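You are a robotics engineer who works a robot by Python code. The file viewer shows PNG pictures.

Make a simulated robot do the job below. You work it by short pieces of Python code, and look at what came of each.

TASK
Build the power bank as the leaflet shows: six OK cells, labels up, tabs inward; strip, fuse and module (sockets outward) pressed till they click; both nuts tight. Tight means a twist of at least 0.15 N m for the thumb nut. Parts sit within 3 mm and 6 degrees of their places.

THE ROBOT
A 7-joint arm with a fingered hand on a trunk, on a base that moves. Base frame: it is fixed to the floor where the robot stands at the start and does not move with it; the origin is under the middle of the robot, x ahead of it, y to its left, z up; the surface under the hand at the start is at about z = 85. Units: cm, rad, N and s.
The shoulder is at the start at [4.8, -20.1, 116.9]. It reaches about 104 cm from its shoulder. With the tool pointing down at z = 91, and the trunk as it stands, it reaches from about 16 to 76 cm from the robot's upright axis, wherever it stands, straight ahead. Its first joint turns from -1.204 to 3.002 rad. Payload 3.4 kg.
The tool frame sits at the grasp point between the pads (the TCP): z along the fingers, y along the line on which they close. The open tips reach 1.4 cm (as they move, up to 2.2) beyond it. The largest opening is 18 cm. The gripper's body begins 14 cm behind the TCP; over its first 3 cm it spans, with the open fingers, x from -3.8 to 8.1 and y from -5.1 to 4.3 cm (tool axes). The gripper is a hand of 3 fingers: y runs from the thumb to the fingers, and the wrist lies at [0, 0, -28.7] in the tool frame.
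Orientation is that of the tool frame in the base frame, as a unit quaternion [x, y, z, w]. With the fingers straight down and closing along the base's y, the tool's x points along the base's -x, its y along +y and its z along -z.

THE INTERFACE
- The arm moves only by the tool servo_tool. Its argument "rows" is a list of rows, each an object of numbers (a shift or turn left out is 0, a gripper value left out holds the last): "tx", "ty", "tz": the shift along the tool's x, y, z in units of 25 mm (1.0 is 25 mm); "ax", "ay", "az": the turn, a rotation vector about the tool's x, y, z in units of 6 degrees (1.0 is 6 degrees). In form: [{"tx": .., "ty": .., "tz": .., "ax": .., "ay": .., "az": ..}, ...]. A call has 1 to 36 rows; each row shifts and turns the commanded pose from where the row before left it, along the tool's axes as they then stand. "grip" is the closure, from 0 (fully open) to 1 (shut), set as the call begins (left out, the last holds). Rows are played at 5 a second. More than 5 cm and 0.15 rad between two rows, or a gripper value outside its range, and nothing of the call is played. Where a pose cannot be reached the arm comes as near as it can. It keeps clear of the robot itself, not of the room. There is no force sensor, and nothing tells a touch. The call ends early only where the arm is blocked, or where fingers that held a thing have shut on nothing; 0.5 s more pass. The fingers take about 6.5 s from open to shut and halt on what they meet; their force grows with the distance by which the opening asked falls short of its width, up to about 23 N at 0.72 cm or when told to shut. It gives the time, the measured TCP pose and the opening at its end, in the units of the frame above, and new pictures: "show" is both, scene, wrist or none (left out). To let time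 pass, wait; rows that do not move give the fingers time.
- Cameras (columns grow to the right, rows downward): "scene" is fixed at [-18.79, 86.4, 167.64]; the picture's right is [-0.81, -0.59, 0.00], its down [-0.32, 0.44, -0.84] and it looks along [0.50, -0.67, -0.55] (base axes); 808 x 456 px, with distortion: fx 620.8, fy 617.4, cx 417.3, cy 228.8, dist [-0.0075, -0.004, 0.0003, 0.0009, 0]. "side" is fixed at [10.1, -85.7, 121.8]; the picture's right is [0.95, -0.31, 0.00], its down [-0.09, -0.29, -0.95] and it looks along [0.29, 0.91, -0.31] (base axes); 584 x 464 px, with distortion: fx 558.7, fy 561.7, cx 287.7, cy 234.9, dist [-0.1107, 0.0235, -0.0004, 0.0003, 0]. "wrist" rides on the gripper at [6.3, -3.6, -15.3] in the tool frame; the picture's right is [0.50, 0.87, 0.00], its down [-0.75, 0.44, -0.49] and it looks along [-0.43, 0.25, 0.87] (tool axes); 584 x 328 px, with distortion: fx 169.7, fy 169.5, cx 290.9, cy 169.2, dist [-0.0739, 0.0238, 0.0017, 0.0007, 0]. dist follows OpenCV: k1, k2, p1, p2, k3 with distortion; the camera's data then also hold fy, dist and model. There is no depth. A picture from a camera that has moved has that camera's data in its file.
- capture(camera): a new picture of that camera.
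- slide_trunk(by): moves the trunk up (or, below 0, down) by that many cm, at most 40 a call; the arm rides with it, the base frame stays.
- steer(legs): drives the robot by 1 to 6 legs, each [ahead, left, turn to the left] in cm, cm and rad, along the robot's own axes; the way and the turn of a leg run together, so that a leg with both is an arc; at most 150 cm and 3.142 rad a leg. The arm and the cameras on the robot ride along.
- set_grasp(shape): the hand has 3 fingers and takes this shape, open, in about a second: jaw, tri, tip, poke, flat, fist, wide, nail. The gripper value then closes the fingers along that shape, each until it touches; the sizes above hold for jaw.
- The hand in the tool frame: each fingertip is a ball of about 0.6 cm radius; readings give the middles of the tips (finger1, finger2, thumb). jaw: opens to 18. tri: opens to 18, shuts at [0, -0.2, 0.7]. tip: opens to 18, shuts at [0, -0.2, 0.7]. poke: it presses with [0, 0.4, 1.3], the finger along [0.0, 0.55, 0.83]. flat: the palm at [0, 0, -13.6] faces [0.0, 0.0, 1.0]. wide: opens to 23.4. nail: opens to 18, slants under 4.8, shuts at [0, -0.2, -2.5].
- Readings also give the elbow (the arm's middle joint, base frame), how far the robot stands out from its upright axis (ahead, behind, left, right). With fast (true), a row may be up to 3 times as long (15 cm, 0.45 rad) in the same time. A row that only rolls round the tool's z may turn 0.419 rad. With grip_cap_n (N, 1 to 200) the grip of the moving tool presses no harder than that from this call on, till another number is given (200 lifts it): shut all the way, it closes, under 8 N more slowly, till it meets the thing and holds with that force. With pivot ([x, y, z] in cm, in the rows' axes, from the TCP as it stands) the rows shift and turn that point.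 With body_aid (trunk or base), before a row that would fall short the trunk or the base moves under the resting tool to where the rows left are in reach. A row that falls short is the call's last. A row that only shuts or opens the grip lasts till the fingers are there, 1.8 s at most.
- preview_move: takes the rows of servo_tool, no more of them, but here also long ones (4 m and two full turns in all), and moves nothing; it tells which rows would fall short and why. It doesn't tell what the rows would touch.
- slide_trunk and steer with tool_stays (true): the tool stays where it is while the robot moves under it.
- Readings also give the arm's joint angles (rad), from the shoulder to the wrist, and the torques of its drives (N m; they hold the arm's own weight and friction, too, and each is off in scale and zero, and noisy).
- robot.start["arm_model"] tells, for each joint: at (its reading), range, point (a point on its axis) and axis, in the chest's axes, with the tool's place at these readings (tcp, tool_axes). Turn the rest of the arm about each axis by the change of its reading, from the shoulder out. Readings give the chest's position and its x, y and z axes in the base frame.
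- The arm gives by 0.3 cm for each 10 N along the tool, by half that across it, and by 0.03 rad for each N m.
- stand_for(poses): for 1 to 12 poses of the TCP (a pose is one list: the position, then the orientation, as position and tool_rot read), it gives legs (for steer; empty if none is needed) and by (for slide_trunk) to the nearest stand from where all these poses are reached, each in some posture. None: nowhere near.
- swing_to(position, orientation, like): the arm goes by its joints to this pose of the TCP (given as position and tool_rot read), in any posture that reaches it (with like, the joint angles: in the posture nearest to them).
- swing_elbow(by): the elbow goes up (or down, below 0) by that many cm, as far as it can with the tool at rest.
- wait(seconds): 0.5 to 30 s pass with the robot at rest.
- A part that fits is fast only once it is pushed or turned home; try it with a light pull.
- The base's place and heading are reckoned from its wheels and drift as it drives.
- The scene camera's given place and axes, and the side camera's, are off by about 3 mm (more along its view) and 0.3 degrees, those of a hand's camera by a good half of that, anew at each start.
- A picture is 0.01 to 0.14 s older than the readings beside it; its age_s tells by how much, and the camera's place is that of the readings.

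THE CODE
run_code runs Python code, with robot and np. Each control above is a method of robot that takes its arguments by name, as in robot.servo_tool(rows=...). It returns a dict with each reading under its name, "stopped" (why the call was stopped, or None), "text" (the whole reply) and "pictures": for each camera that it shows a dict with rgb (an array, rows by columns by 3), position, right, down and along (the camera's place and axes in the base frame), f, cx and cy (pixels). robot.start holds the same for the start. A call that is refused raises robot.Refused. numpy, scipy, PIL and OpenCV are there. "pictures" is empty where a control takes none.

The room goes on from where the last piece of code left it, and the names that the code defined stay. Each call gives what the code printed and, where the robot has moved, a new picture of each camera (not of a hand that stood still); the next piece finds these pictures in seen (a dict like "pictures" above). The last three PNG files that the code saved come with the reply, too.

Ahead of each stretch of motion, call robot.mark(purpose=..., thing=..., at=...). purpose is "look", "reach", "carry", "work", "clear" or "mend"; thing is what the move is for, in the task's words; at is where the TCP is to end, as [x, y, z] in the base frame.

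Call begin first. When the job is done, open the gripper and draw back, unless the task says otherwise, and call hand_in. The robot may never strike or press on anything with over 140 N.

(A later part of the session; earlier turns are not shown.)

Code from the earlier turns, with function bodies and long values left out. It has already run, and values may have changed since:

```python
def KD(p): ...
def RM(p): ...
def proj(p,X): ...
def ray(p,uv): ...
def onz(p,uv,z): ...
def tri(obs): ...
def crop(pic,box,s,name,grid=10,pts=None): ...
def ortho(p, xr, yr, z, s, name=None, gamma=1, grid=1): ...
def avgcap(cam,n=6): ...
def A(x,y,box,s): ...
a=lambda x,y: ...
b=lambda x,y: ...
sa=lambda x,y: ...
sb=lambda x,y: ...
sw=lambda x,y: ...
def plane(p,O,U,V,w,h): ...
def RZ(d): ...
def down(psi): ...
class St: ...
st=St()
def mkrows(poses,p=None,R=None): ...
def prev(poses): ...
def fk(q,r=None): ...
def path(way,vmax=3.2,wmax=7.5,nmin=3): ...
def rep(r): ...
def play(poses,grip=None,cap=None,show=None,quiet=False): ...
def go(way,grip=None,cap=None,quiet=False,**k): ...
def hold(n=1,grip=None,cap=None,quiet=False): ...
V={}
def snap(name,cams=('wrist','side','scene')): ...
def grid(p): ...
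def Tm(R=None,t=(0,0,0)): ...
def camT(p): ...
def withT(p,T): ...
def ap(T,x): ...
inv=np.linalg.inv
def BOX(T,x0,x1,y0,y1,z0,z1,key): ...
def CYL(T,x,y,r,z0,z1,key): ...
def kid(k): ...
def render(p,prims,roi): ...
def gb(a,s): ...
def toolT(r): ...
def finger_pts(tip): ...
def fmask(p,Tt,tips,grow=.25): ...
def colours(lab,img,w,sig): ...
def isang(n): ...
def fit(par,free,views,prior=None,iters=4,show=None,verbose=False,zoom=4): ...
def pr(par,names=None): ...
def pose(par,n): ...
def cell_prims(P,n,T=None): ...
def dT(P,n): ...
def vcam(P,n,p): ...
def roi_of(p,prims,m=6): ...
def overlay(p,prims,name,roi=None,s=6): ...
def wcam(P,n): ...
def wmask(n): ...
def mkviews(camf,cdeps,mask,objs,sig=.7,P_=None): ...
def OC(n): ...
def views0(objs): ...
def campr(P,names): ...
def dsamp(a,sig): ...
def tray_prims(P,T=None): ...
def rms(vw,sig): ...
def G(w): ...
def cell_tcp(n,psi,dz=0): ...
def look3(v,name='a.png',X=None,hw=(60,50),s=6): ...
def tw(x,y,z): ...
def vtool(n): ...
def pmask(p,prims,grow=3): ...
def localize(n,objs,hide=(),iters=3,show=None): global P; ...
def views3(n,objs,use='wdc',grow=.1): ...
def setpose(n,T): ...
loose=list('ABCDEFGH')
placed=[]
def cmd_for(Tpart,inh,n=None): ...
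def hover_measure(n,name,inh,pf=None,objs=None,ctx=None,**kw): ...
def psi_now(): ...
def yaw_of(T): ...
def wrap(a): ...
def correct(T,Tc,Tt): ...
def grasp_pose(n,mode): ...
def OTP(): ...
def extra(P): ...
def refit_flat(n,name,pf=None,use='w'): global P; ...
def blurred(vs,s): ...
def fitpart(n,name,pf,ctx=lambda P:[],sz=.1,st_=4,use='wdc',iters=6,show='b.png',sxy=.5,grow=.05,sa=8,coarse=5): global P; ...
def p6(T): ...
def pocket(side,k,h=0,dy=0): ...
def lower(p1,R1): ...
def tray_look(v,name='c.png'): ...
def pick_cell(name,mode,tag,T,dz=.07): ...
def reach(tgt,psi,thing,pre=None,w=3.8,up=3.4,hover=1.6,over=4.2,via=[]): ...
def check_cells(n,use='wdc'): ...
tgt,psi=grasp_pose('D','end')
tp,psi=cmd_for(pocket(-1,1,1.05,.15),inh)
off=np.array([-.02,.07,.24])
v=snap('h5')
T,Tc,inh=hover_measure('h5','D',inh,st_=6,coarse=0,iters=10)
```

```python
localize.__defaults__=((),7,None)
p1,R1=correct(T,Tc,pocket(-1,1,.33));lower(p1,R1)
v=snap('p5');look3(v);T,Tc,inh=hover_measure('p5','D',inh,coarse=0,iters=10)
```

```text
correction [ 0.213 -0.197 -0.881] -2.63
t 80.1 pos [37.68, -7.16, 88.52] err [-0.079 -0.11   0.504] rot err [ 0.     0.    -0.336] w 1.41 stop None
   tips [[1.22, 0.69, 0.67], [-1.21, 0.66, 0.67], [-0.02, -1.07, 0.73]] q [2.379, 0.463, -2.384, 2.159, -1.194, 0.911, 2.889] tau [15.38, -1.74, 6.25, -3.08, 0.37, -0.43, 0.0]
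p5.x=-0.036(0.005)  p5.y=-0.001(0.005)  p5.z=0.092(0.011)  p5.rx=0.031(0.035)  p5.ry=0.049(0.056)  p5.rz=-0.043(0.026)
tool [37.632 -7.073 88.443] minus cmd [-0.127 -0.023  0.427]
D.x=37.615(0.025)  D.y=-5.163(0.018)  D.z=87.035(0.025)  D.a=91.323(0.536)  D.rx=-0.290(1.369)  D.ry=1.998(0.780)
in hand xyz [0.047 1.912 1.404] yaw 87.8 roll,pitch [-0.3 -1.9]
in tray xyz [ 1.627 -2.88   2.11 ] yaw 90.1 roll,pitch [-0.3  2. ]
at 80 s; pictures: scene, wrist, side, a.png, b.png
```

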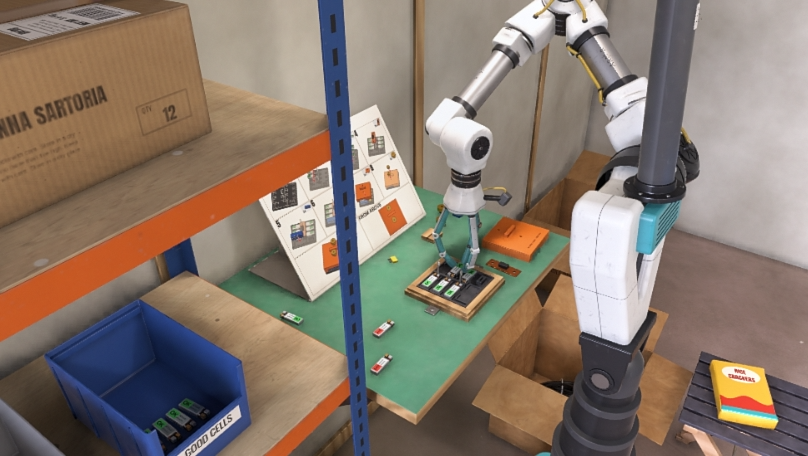

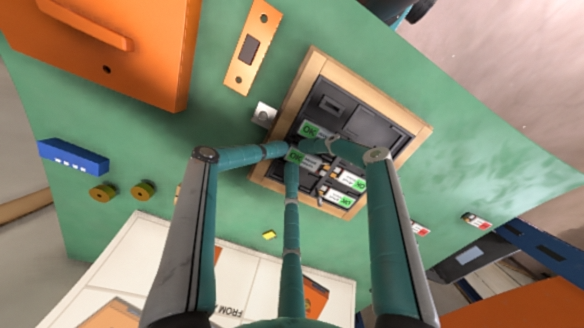

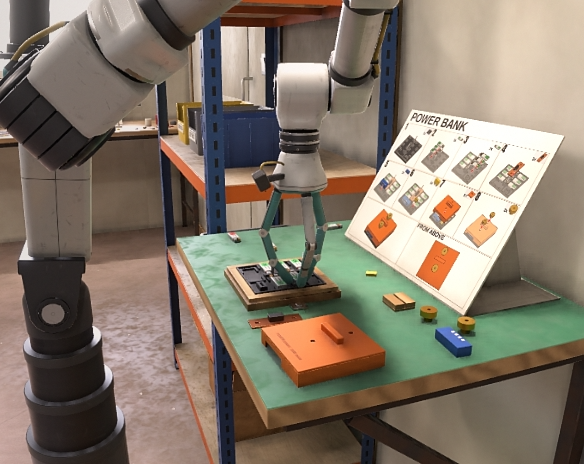

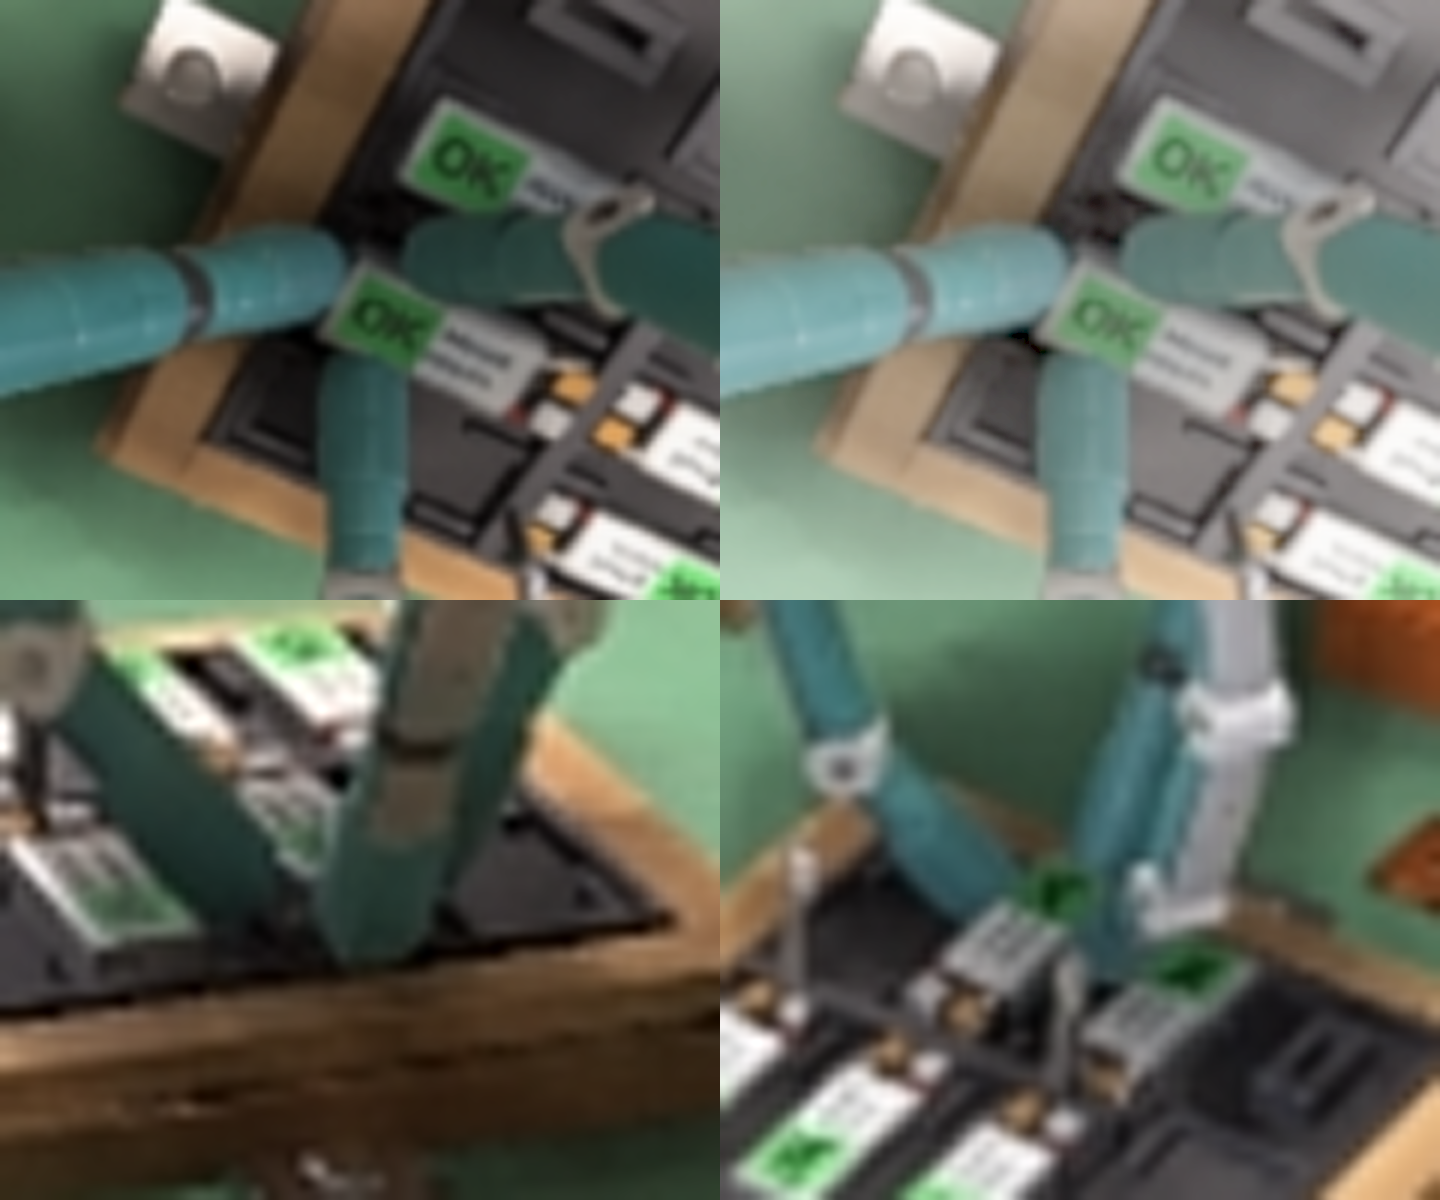

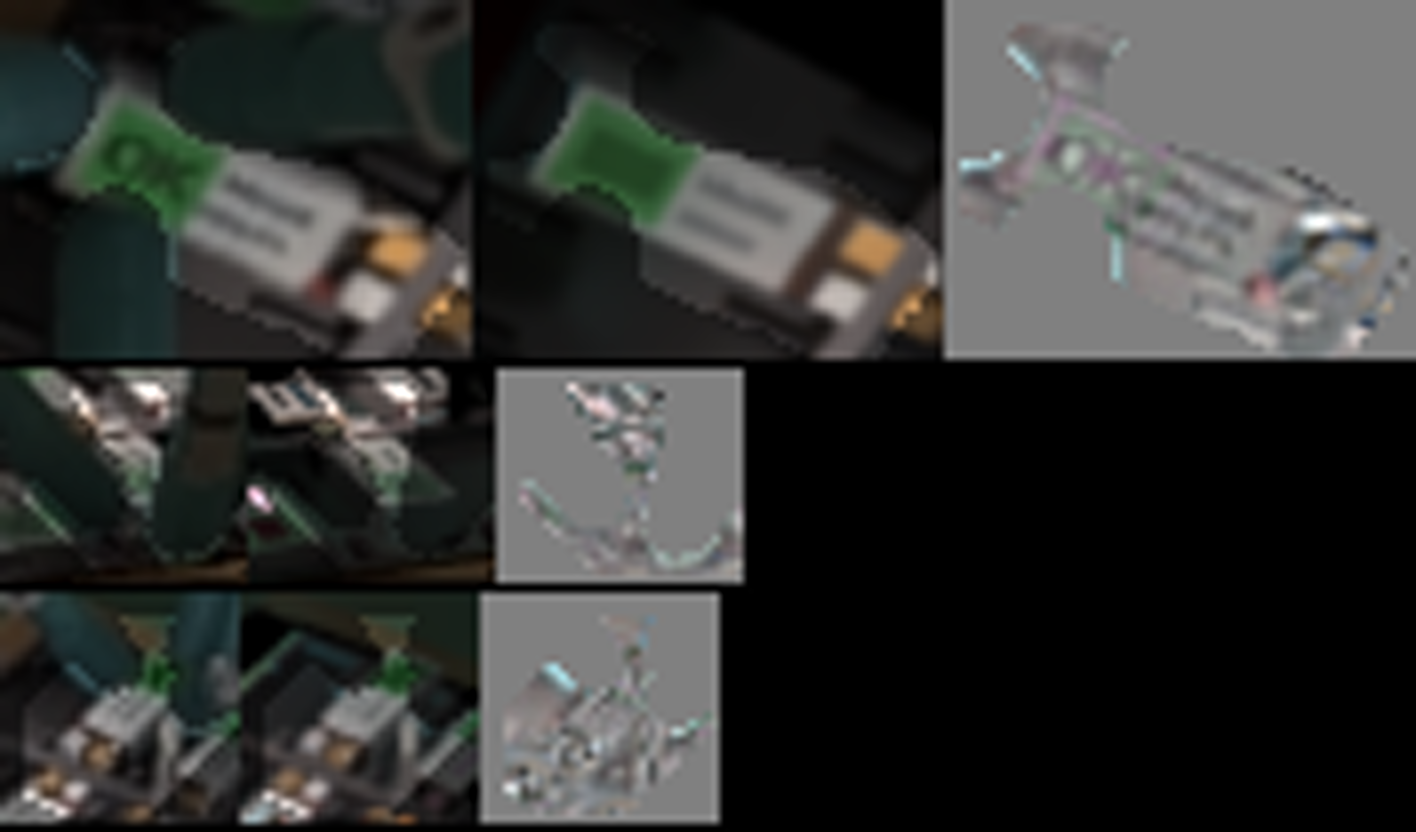

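```python
robot.mark(purpose='clear',thing='fifth OK cell',at=(st.p+[0,0,4]).tolist())
r=hold(1,grip=G(2.75))
v=snap('r5');look3(v);T,Tc,_=hover_measure('r5','D',inv(T)@pocket(-1,1,.1),sz=.3,st_=8,iters=10)
```

```text
t 81.8 pos [37.78, -7.1, 88.43] err [ 0.021 -0.05   0.414] rot err [ 0.115 -0.001 -0.336] w 2.93 stop None
   tips [[1.58, 1.0, 0.56], [-1.7, 1.06, 0.73], [0.0, -2.01, 0.73]] q [2.377, 0.464, -2.386, 2.157, -1.196, 0.909, 2.887] tau [15.67, -0.99, 6.64, -1.34, 1.34, -0.15, -0.01]
r5.x=-0.001(0.005)  r5.y=-0.076(0.005)  r5.z=0.028(0.011)  r5.rx=-0.093(0.035)  r5.ry=0.054(0.057)  r5.rz=-0.024(0.026)
tool [37.789 -7.094 88.334] minus cmd [ 0.03  -0.045  0.318]
D.x=37.666(0.020)  D.y=-5.188(0.013)  D.z=86.817(0.020)  D.a=94.135(0.356)  D.rx=-5.022(1.157)  D.ry=4.612(0.577)
in hand xyz [0.152 1.904 1.516] yaw 84.9 roll,pitch [-5.1 -4.6]
in tray xyz [ 1.677 -2.906  1.893] yaw 92.9 roll,pitch [-5.   4.6]
at 82 s; pictures: scene, wrist, side, a.png, b.png
```

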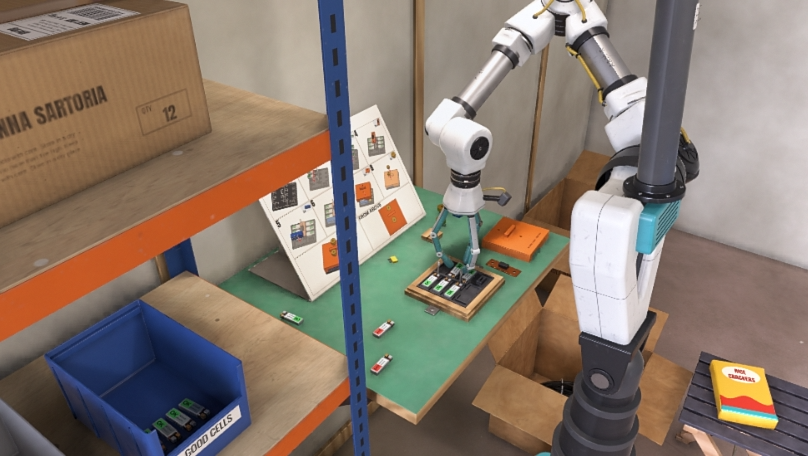

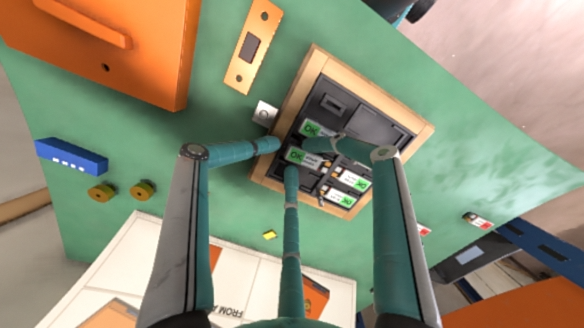

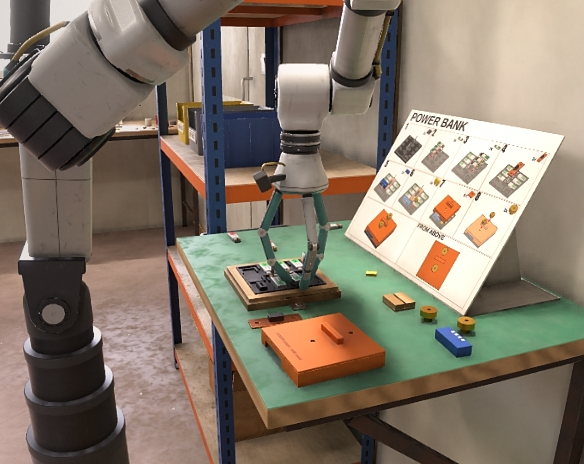

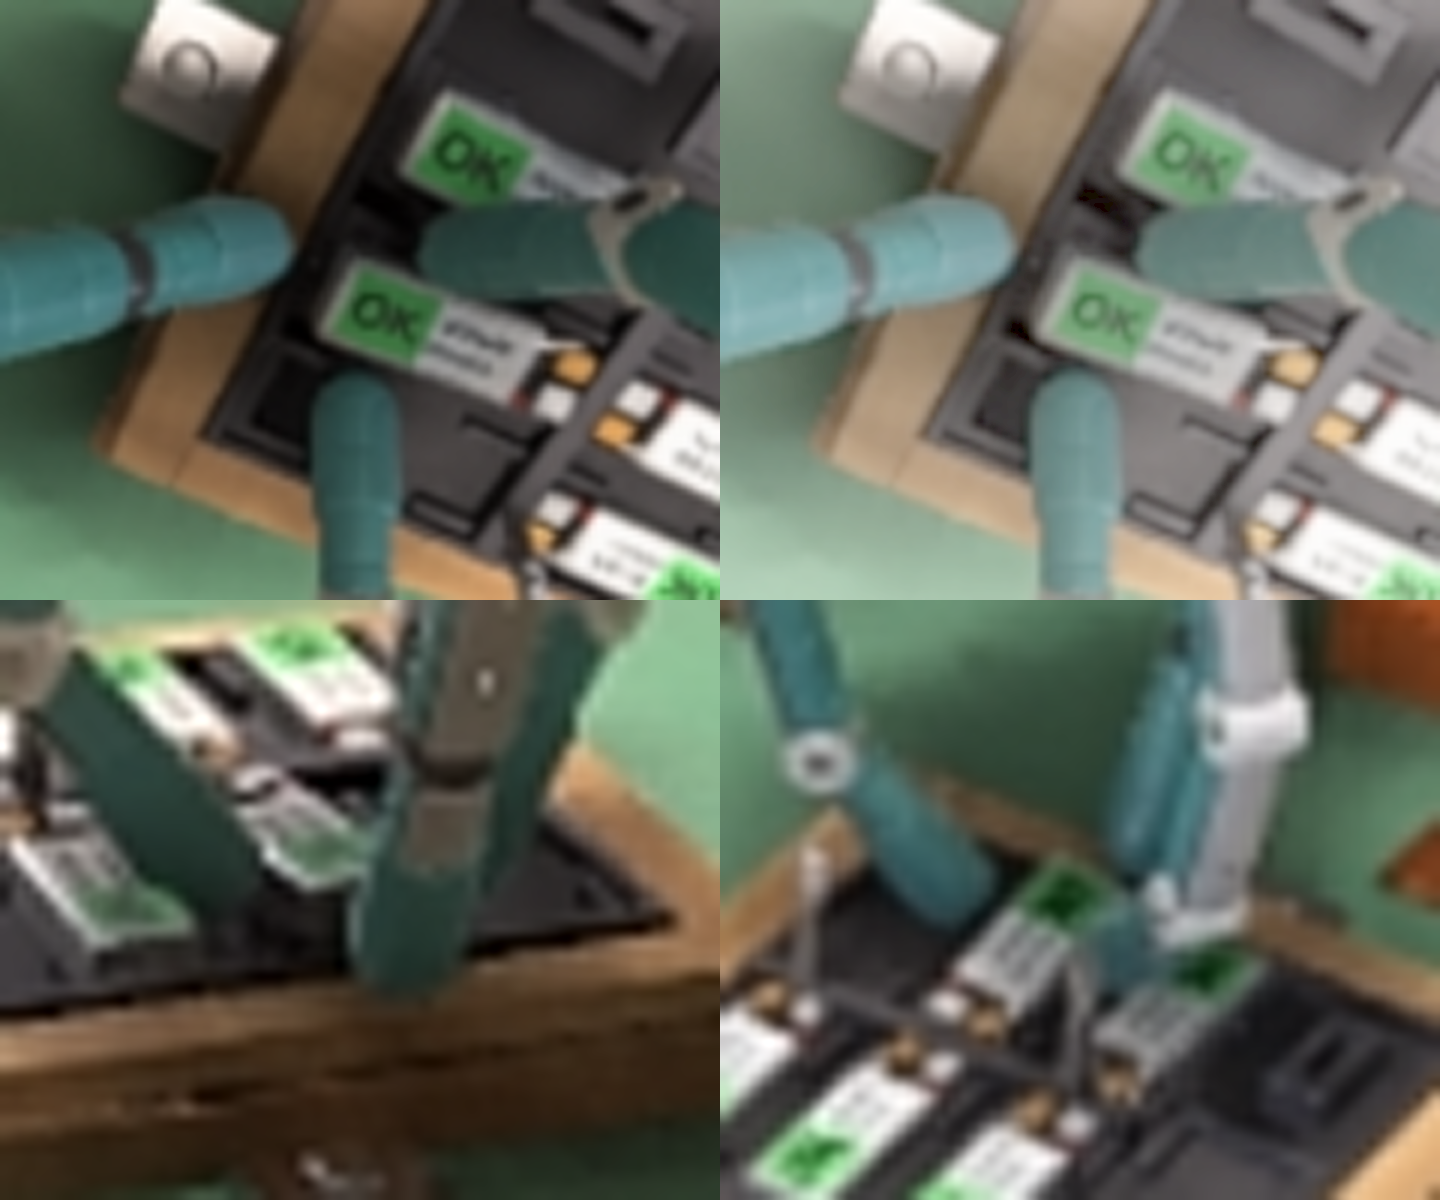

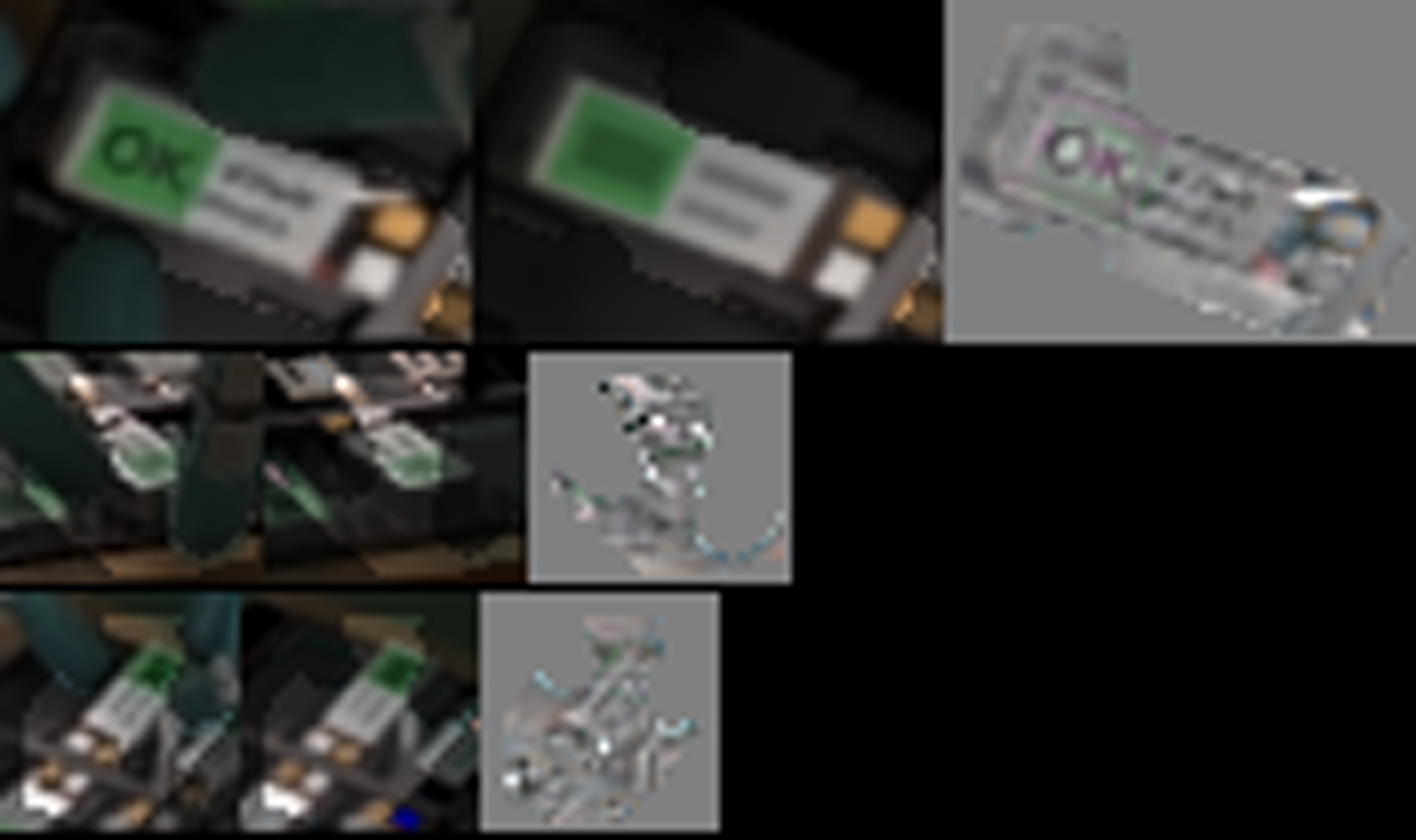

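```python
robot.mark(purpose='mend',thing='fifth OK cell',at=(st.p+[-.8,0,.8]).tolist())
p0=st.p.copy()
r=play([(p0+d,st.R) for d in ([.25,0,.2],[.2,0,.52],[-.2,0,.52],[-.5,0,.52],[-.68,0,.52],[-.78,0,.52])])
v=snap('m5');look3(v);T,Tc,_=hover_measure('m5','D',inv(Tm(None,[-.93,0,.47])@T)@pocket(-1,1,.1),sz=.3,st_=8,iters=10)
```

```text
t 83.7 pos [36.98, -6.96, 89.08] err [0.001 0.09  0.544] rot err [ 0.115  0.114 -0.45 ] w 3.0 stop None
   tips [[2.18, 1.12, 0.8], [-1.7, 1.06, 0.73], [0.0, -2.01, 0.73]] q [2.4, 0.463, -2.389, 2.18, -1.18, 0.902, 2.896] tau [14.41, -0.76, 5.41, -2.36, 0.57, 0.09, -0.1]
m5.x=-0.049(0.005)  m5.y=0.032(0.005)  m5.z=0.013(0.012)  m5.rx=-0.038(0.039)  m5.ry=-0.009(0.058)  m5.rz=-0.016(0.029)
tool [36.956 -6.989 88.941] minus cmd [-0.023  0.061  0.404]
D.x=37.538(0.018)  D.y=-5.165(0.015)  D.z=86.514(0.026)  D.a=91.665(0.423)  D.rx=-0.146(1.023)  D.ry=-0.216(0.691)
in hand xyz [-0.554  1.83   2.428] yaw 87.3 roll,pitch [-0.2  0.1]
in tray xyz [ 1.55 -2.88  1.59] yaw 90.5 roll,pitch [-0.1 -0.2]
at 84 s; pictures: scene, wrist, side, a.png, b.png
```

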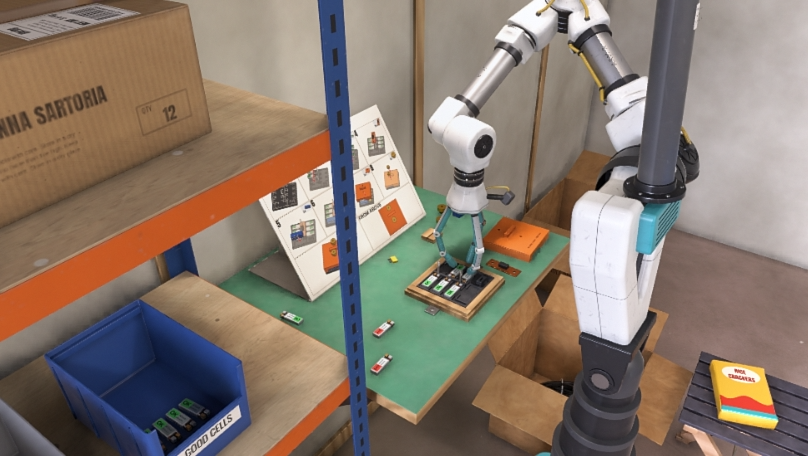

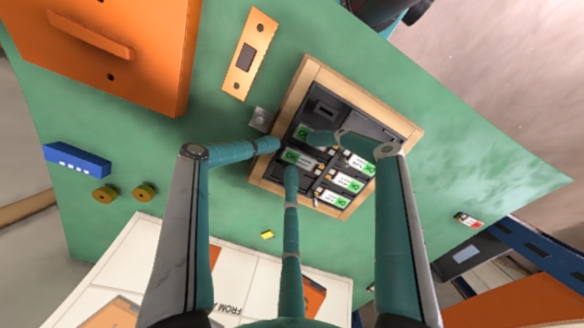

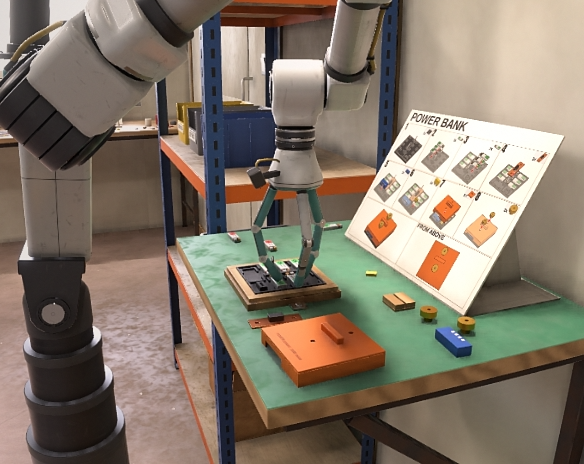

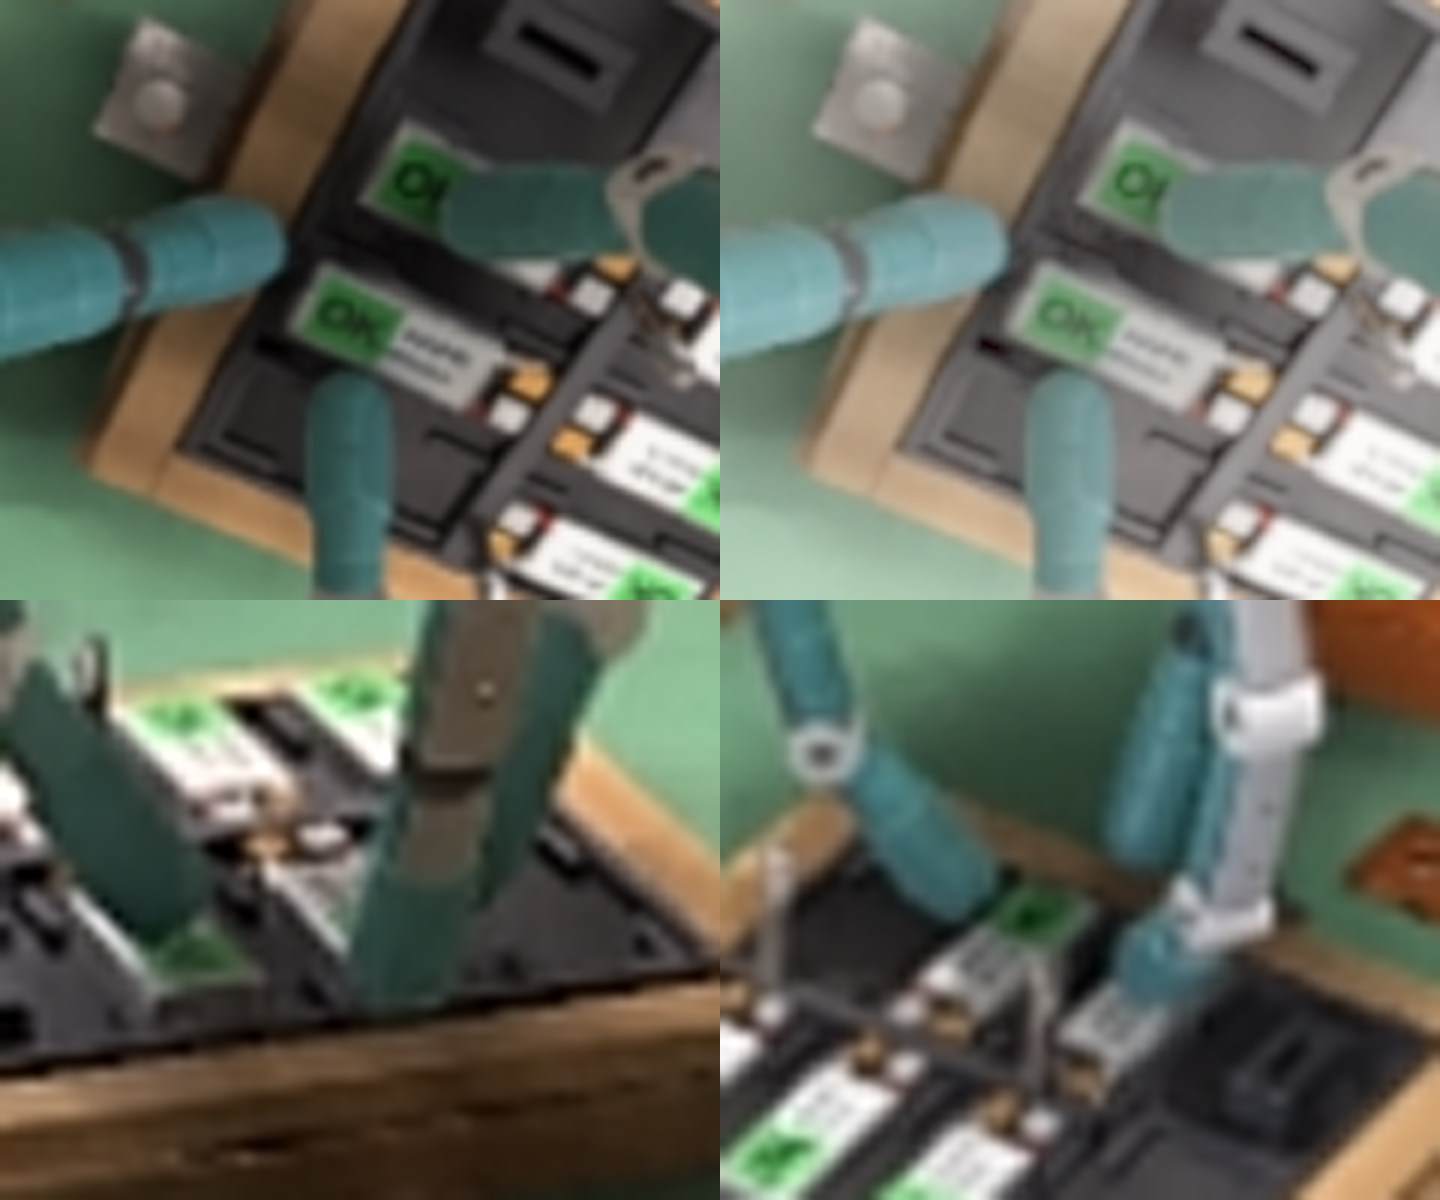

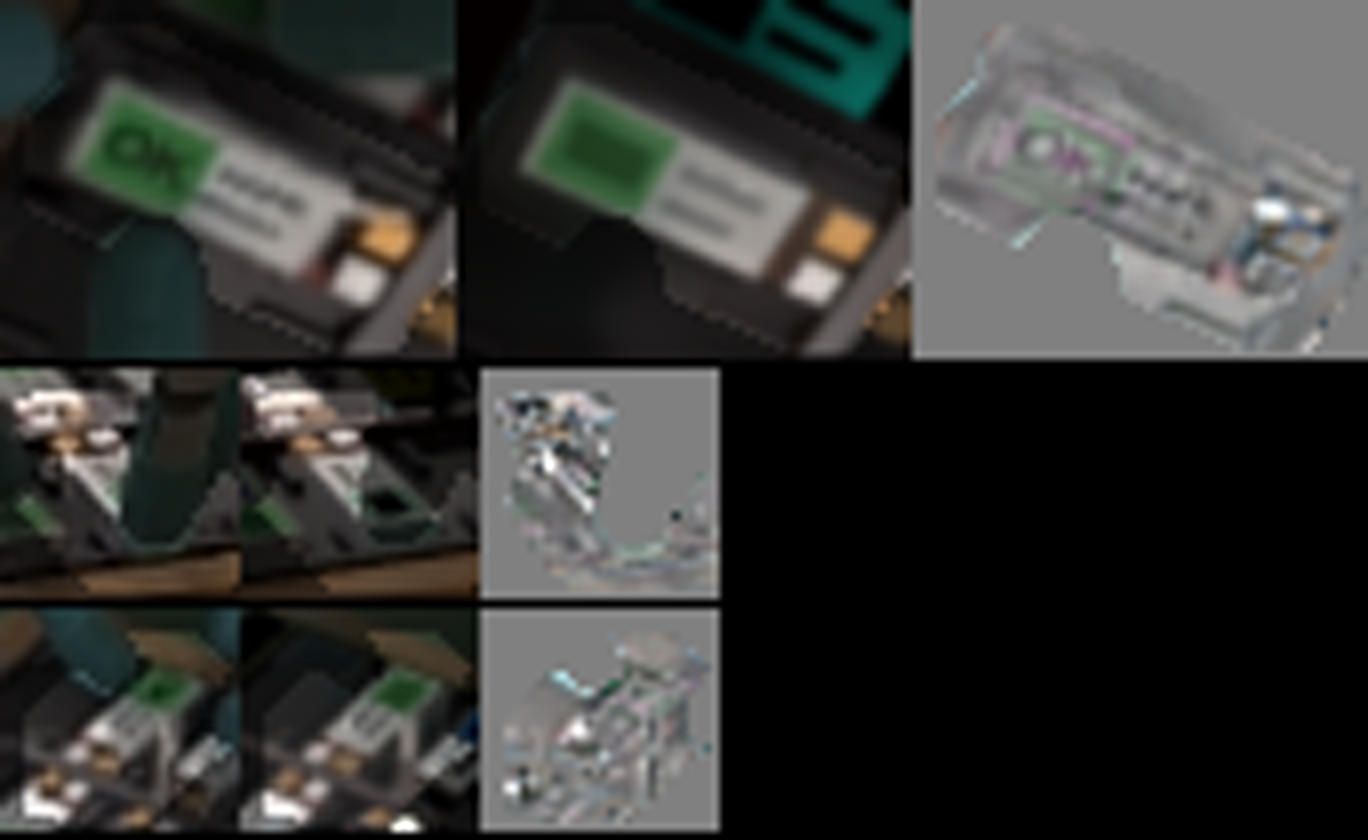

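```python
loose.remove('D');placed.append('D')
print(V['a5']['r']['stands out'],V['a5']['r']['position'],V['a3']['r']['stands out'],V['a3']['r']['position'])
tgt,psi=grasp_pose('F','R');print(tgt,psi)
t_=prev([(st.p+[0,0,4],st.R),(tgt+[0,0,4],down(psi)),(tgt,down(psi))])['text'];print(t_)
assert 'every row' in t_
reach(tgt,psi,'sixth OK cell',w=3.8,up=4.3,over=4.2,via=[(np.array([52,21.5,92]),down(psi))])
v=snap('a6');look3(v);print(st.last['stands out'])
T=localize('a6',[OTP()]+[OC(n) for n in loose if n!='F']);refit_flat('a6','F');tray_look(v)
```

```text
[64.1, 25.5, 25.3, 26.6] [53.0, 18.15, 88.14] [55.4, 25.5, 30.9, 27.4] [44.05, 24.94, 88.01]
[56.701 25.845 86.375] 6.58242896059098
every row is in reach
fingertips at the last pose, as now bent (base frame): [[54.3, 26.7, 85.8], [58.4, 27.0, 85.9], [56.9, 23.8, 85.9]]
t 90.8 pos [56.62, 25.86, 88.07] err [-0.111  0.065  0.345] rot err [ 0.114  0.007 -0.045] w 3.84 stop None
   tips [[2.19, 1.29, 0.67], [-2.24, 1.25, 0.71], [-0.03, -2.52, 0.68]] q [1.901, -0.323, -2.107, 0.787, -0.967, 1.325, 2.429] tau [23.88, 4.07, 6.22, -4.78, 0.78, -0.21, -0.02]
[67.5, 25.5, 30.8, 27.6]
a6.x=0.000(0.148)  a6.y=0.000(0.148)  a6.z=0.000(0.148)  a6.rx=0.000(0.200)  a6.ry=0.000(0.200)  a6.rz=0.000(0.200)
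tool [56.607 25.685 87.994] minus cmd [-0.124 -0.11   0.27 ]
F.x=56.702(0.012)  F.y=25.259(0.008)  F.a=5.551(0.331)
at 91 s; pictures: scene, wrist, side, a.png, b.png, c.png
```

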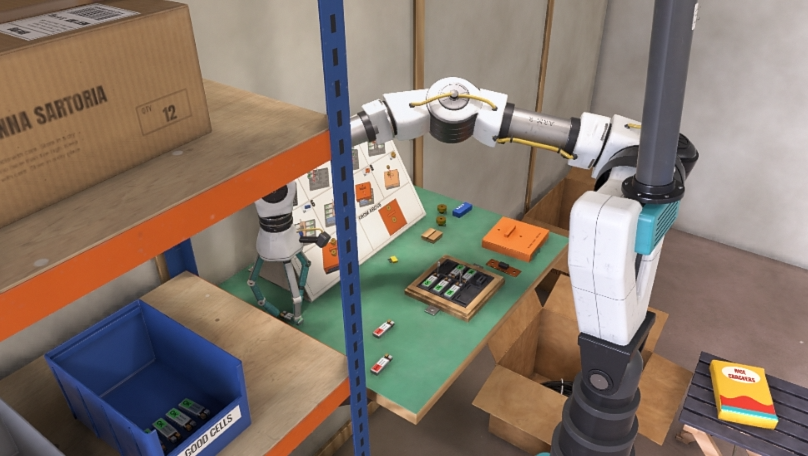

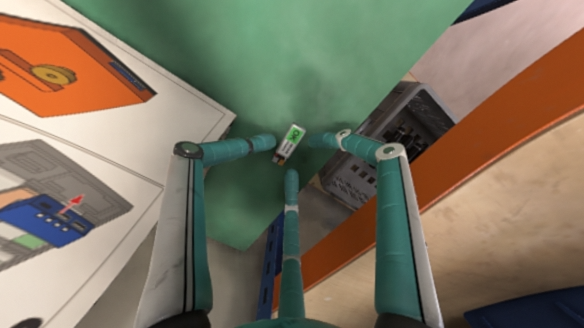

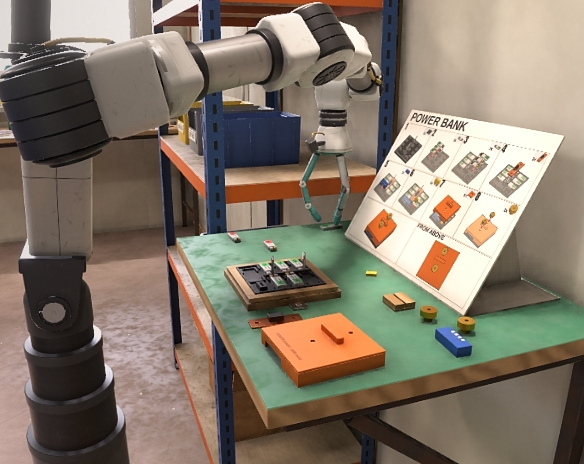

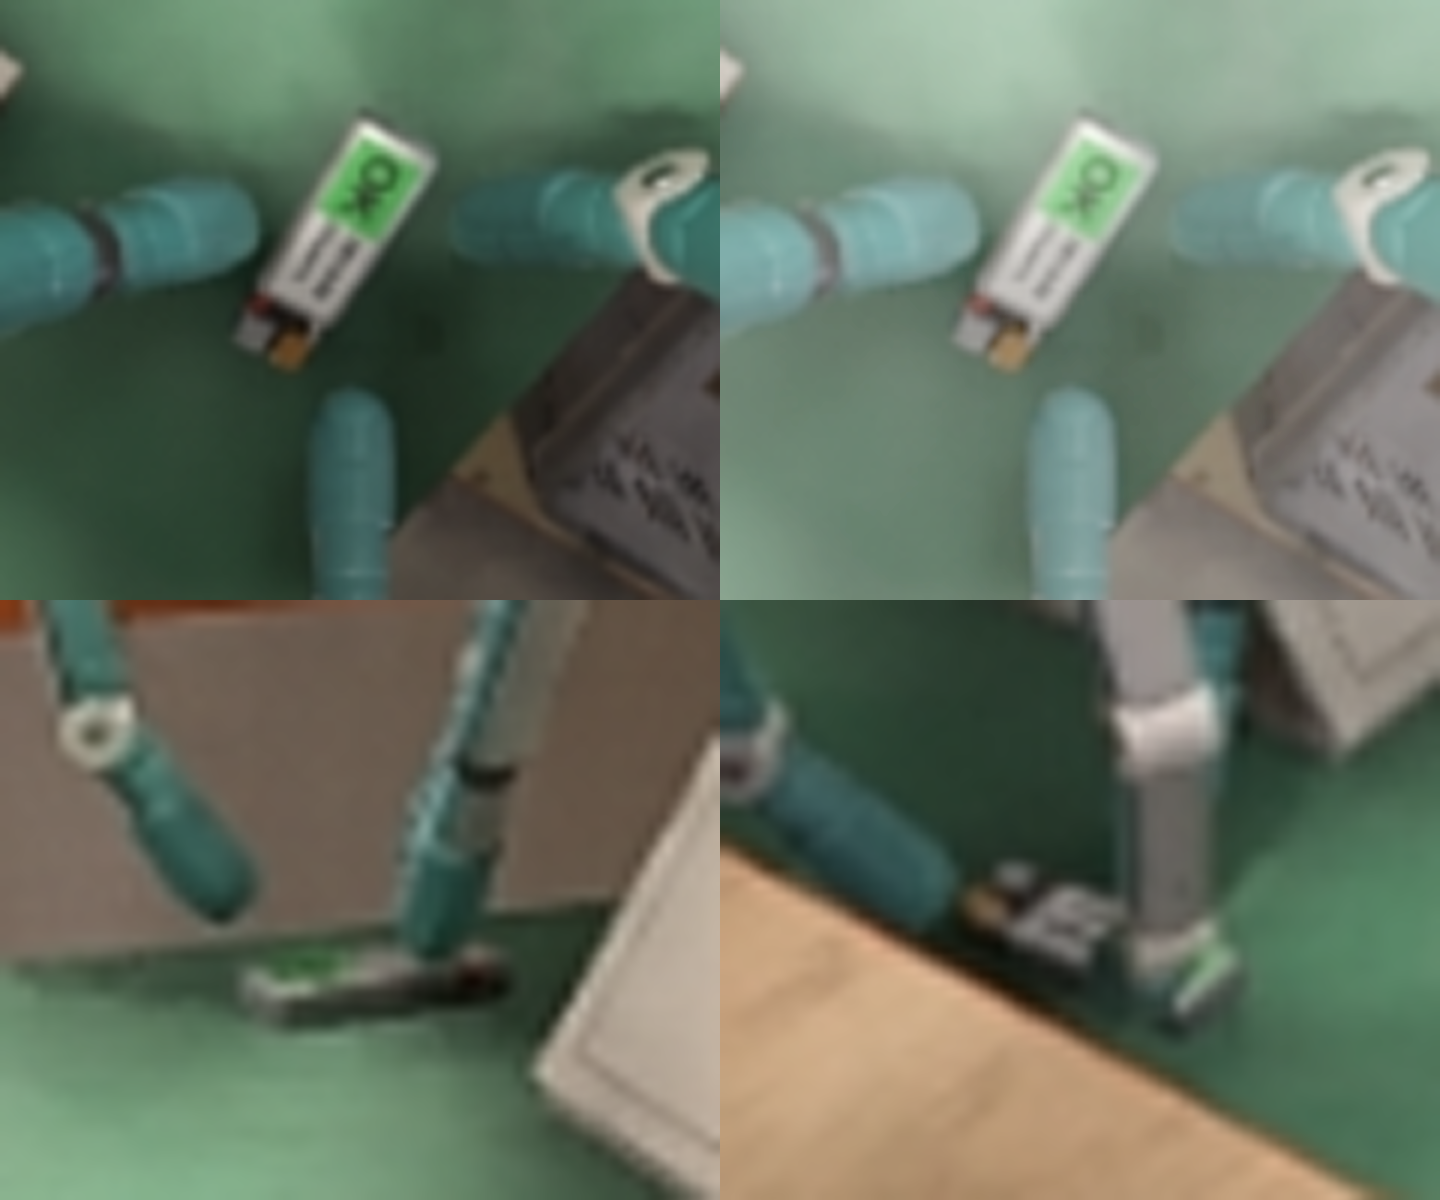

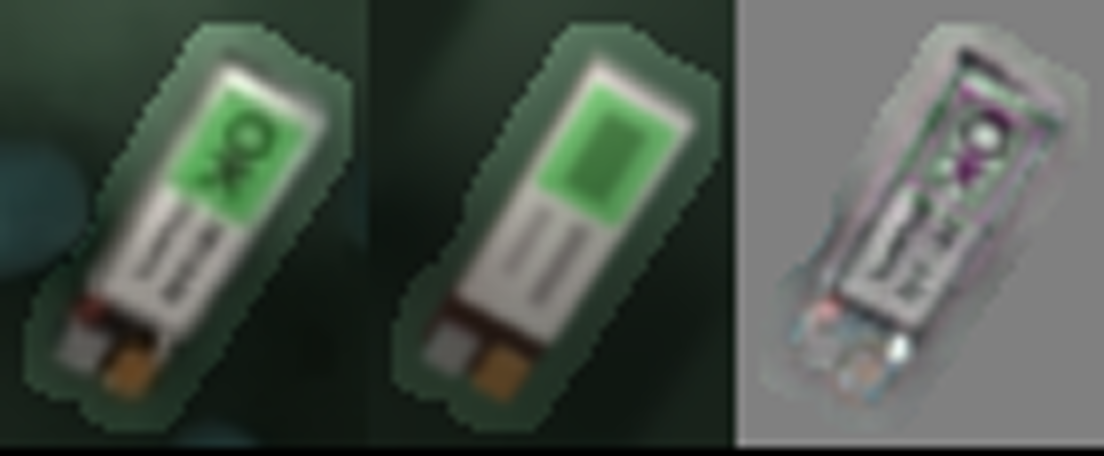

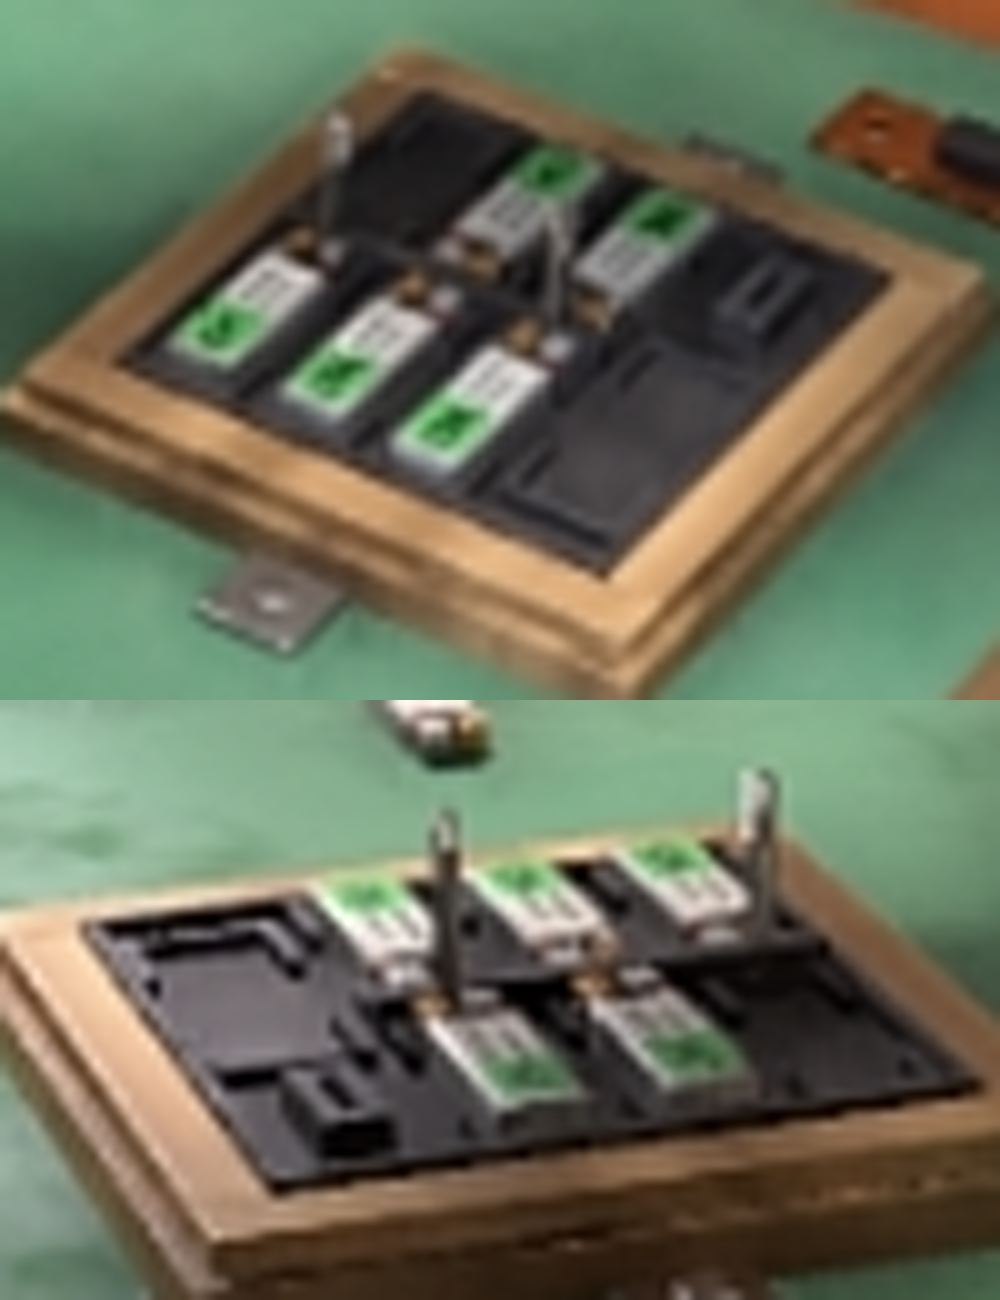

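```python
inh=pick_cell('F','R','g6',T,dz=0.0)
assert 1.3<st.last['grip_width']<2.7 and abs(inh[2,2])>.99
tp,psi=cmd_for(pocket(-1,2,1.05,.35),inh);print(tp,psi)
off=np.array([-.05,.05,.25])
robot.mark(purpose='carry',thing='sixth OK cell',at=(tp-[0,-.35,.7]).tolist())
r=go([(st.p+[-.3,0,3.5],st.R),(np.array([51.5,21.5,92.6]),down(12)),(np.r_[tp[:2]+[0,-.3],92.8],down(psi)),(tp-off,down(psi))],vmax=2.1)
v=snap('h6');look3(v)
T,Tc,inh=hover_measure('h6','F',inh,st_=8,iters=10)
```

```text
t 94.4 pos [56.72, 25.71, 86.41] err [-0.058 -0.156  0.305] rot err [-0.109 -0.12   0.065] w 1.98 stop None
   tips [[0.78, 0.87, 0.58], [-1.22, 0.82, 0.61], [0.0, -1.67, 0.7]] q [1.876, -0.332, -2.122, 0.775, -0.976, 1.311, 2.442] tau [22.99, 3.52, 5.32, -4.46, 0.45, -0.33, 0.03]
g6.x=0.000(0.148)  g6.y=0.000(0.148)  g6.z=0.000(0.148)  g6.rx=0.000(0.200)  g6.ry=0.000(0.200)  g6.rz=0.000(0.200)
tool [56.77  25.784 86.314] minus cmd [-0.008 -0.082  0.209]
F.x=56.833(0.017)  F.y=25.339(0.022)  F.z=84.778(0.029)  F.a=5.344(0.402)  F.rx=-2.708(1.464)  F.ry=1.084(0.776)
in hand xyz [-0.016 -0.444  1.537] yaw -179.5 roll,pitch [-2.5 -1.1]
[39.961 -5.474 89.124] 91.67701290815268
t 100.4 pos [39.95, -5.52, 89.07] err [-0.061  0.004  0.196] rot err [-0.326  0.157 -0.056] w 1.93 stop None
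   tips [[0.78, 0.69, 0.7], [-1.09, 0.67, 0.65], [0.08, -1.73, 0.76]] q [2.068, 0.581, -2.009, 2.061, -1.363, 1.244, 1.342] tau [17.99, -0.79, 9.08, -2.22, 0.87, -0.02, -0.02]
h6.x=-0.054(0.008)  h6.y=0.003(0.010)  h6.z=-0.088(0.017)  h6.rx=0.119(0.077)  h6.ry=0.200(0.070)  h6.rz=0.172(0.048)
tool [40.01  -5.463 88.97 ] minus cmd [-0.001  0.061  0.096]
F.x=40.538(0.016)  F.y=-5.483(0.018)  F.z=87.507(0.028)  F.a=91.820(0.372)  F.rx=-0.928(1.422)  F.ry=1.834(0.786)
in hand xyz [ 0.037 -0.535  1.46 ] yaw -179.8 roll,pitch [-1.2 -1.8]
in tray xyz [ 4.543 -3.261  2.583] yaw 90.6 roll,pitch [-0.9  1.8]
at 100 s; pictures: scene, wrist, side, c.png, a.png, b.png
```

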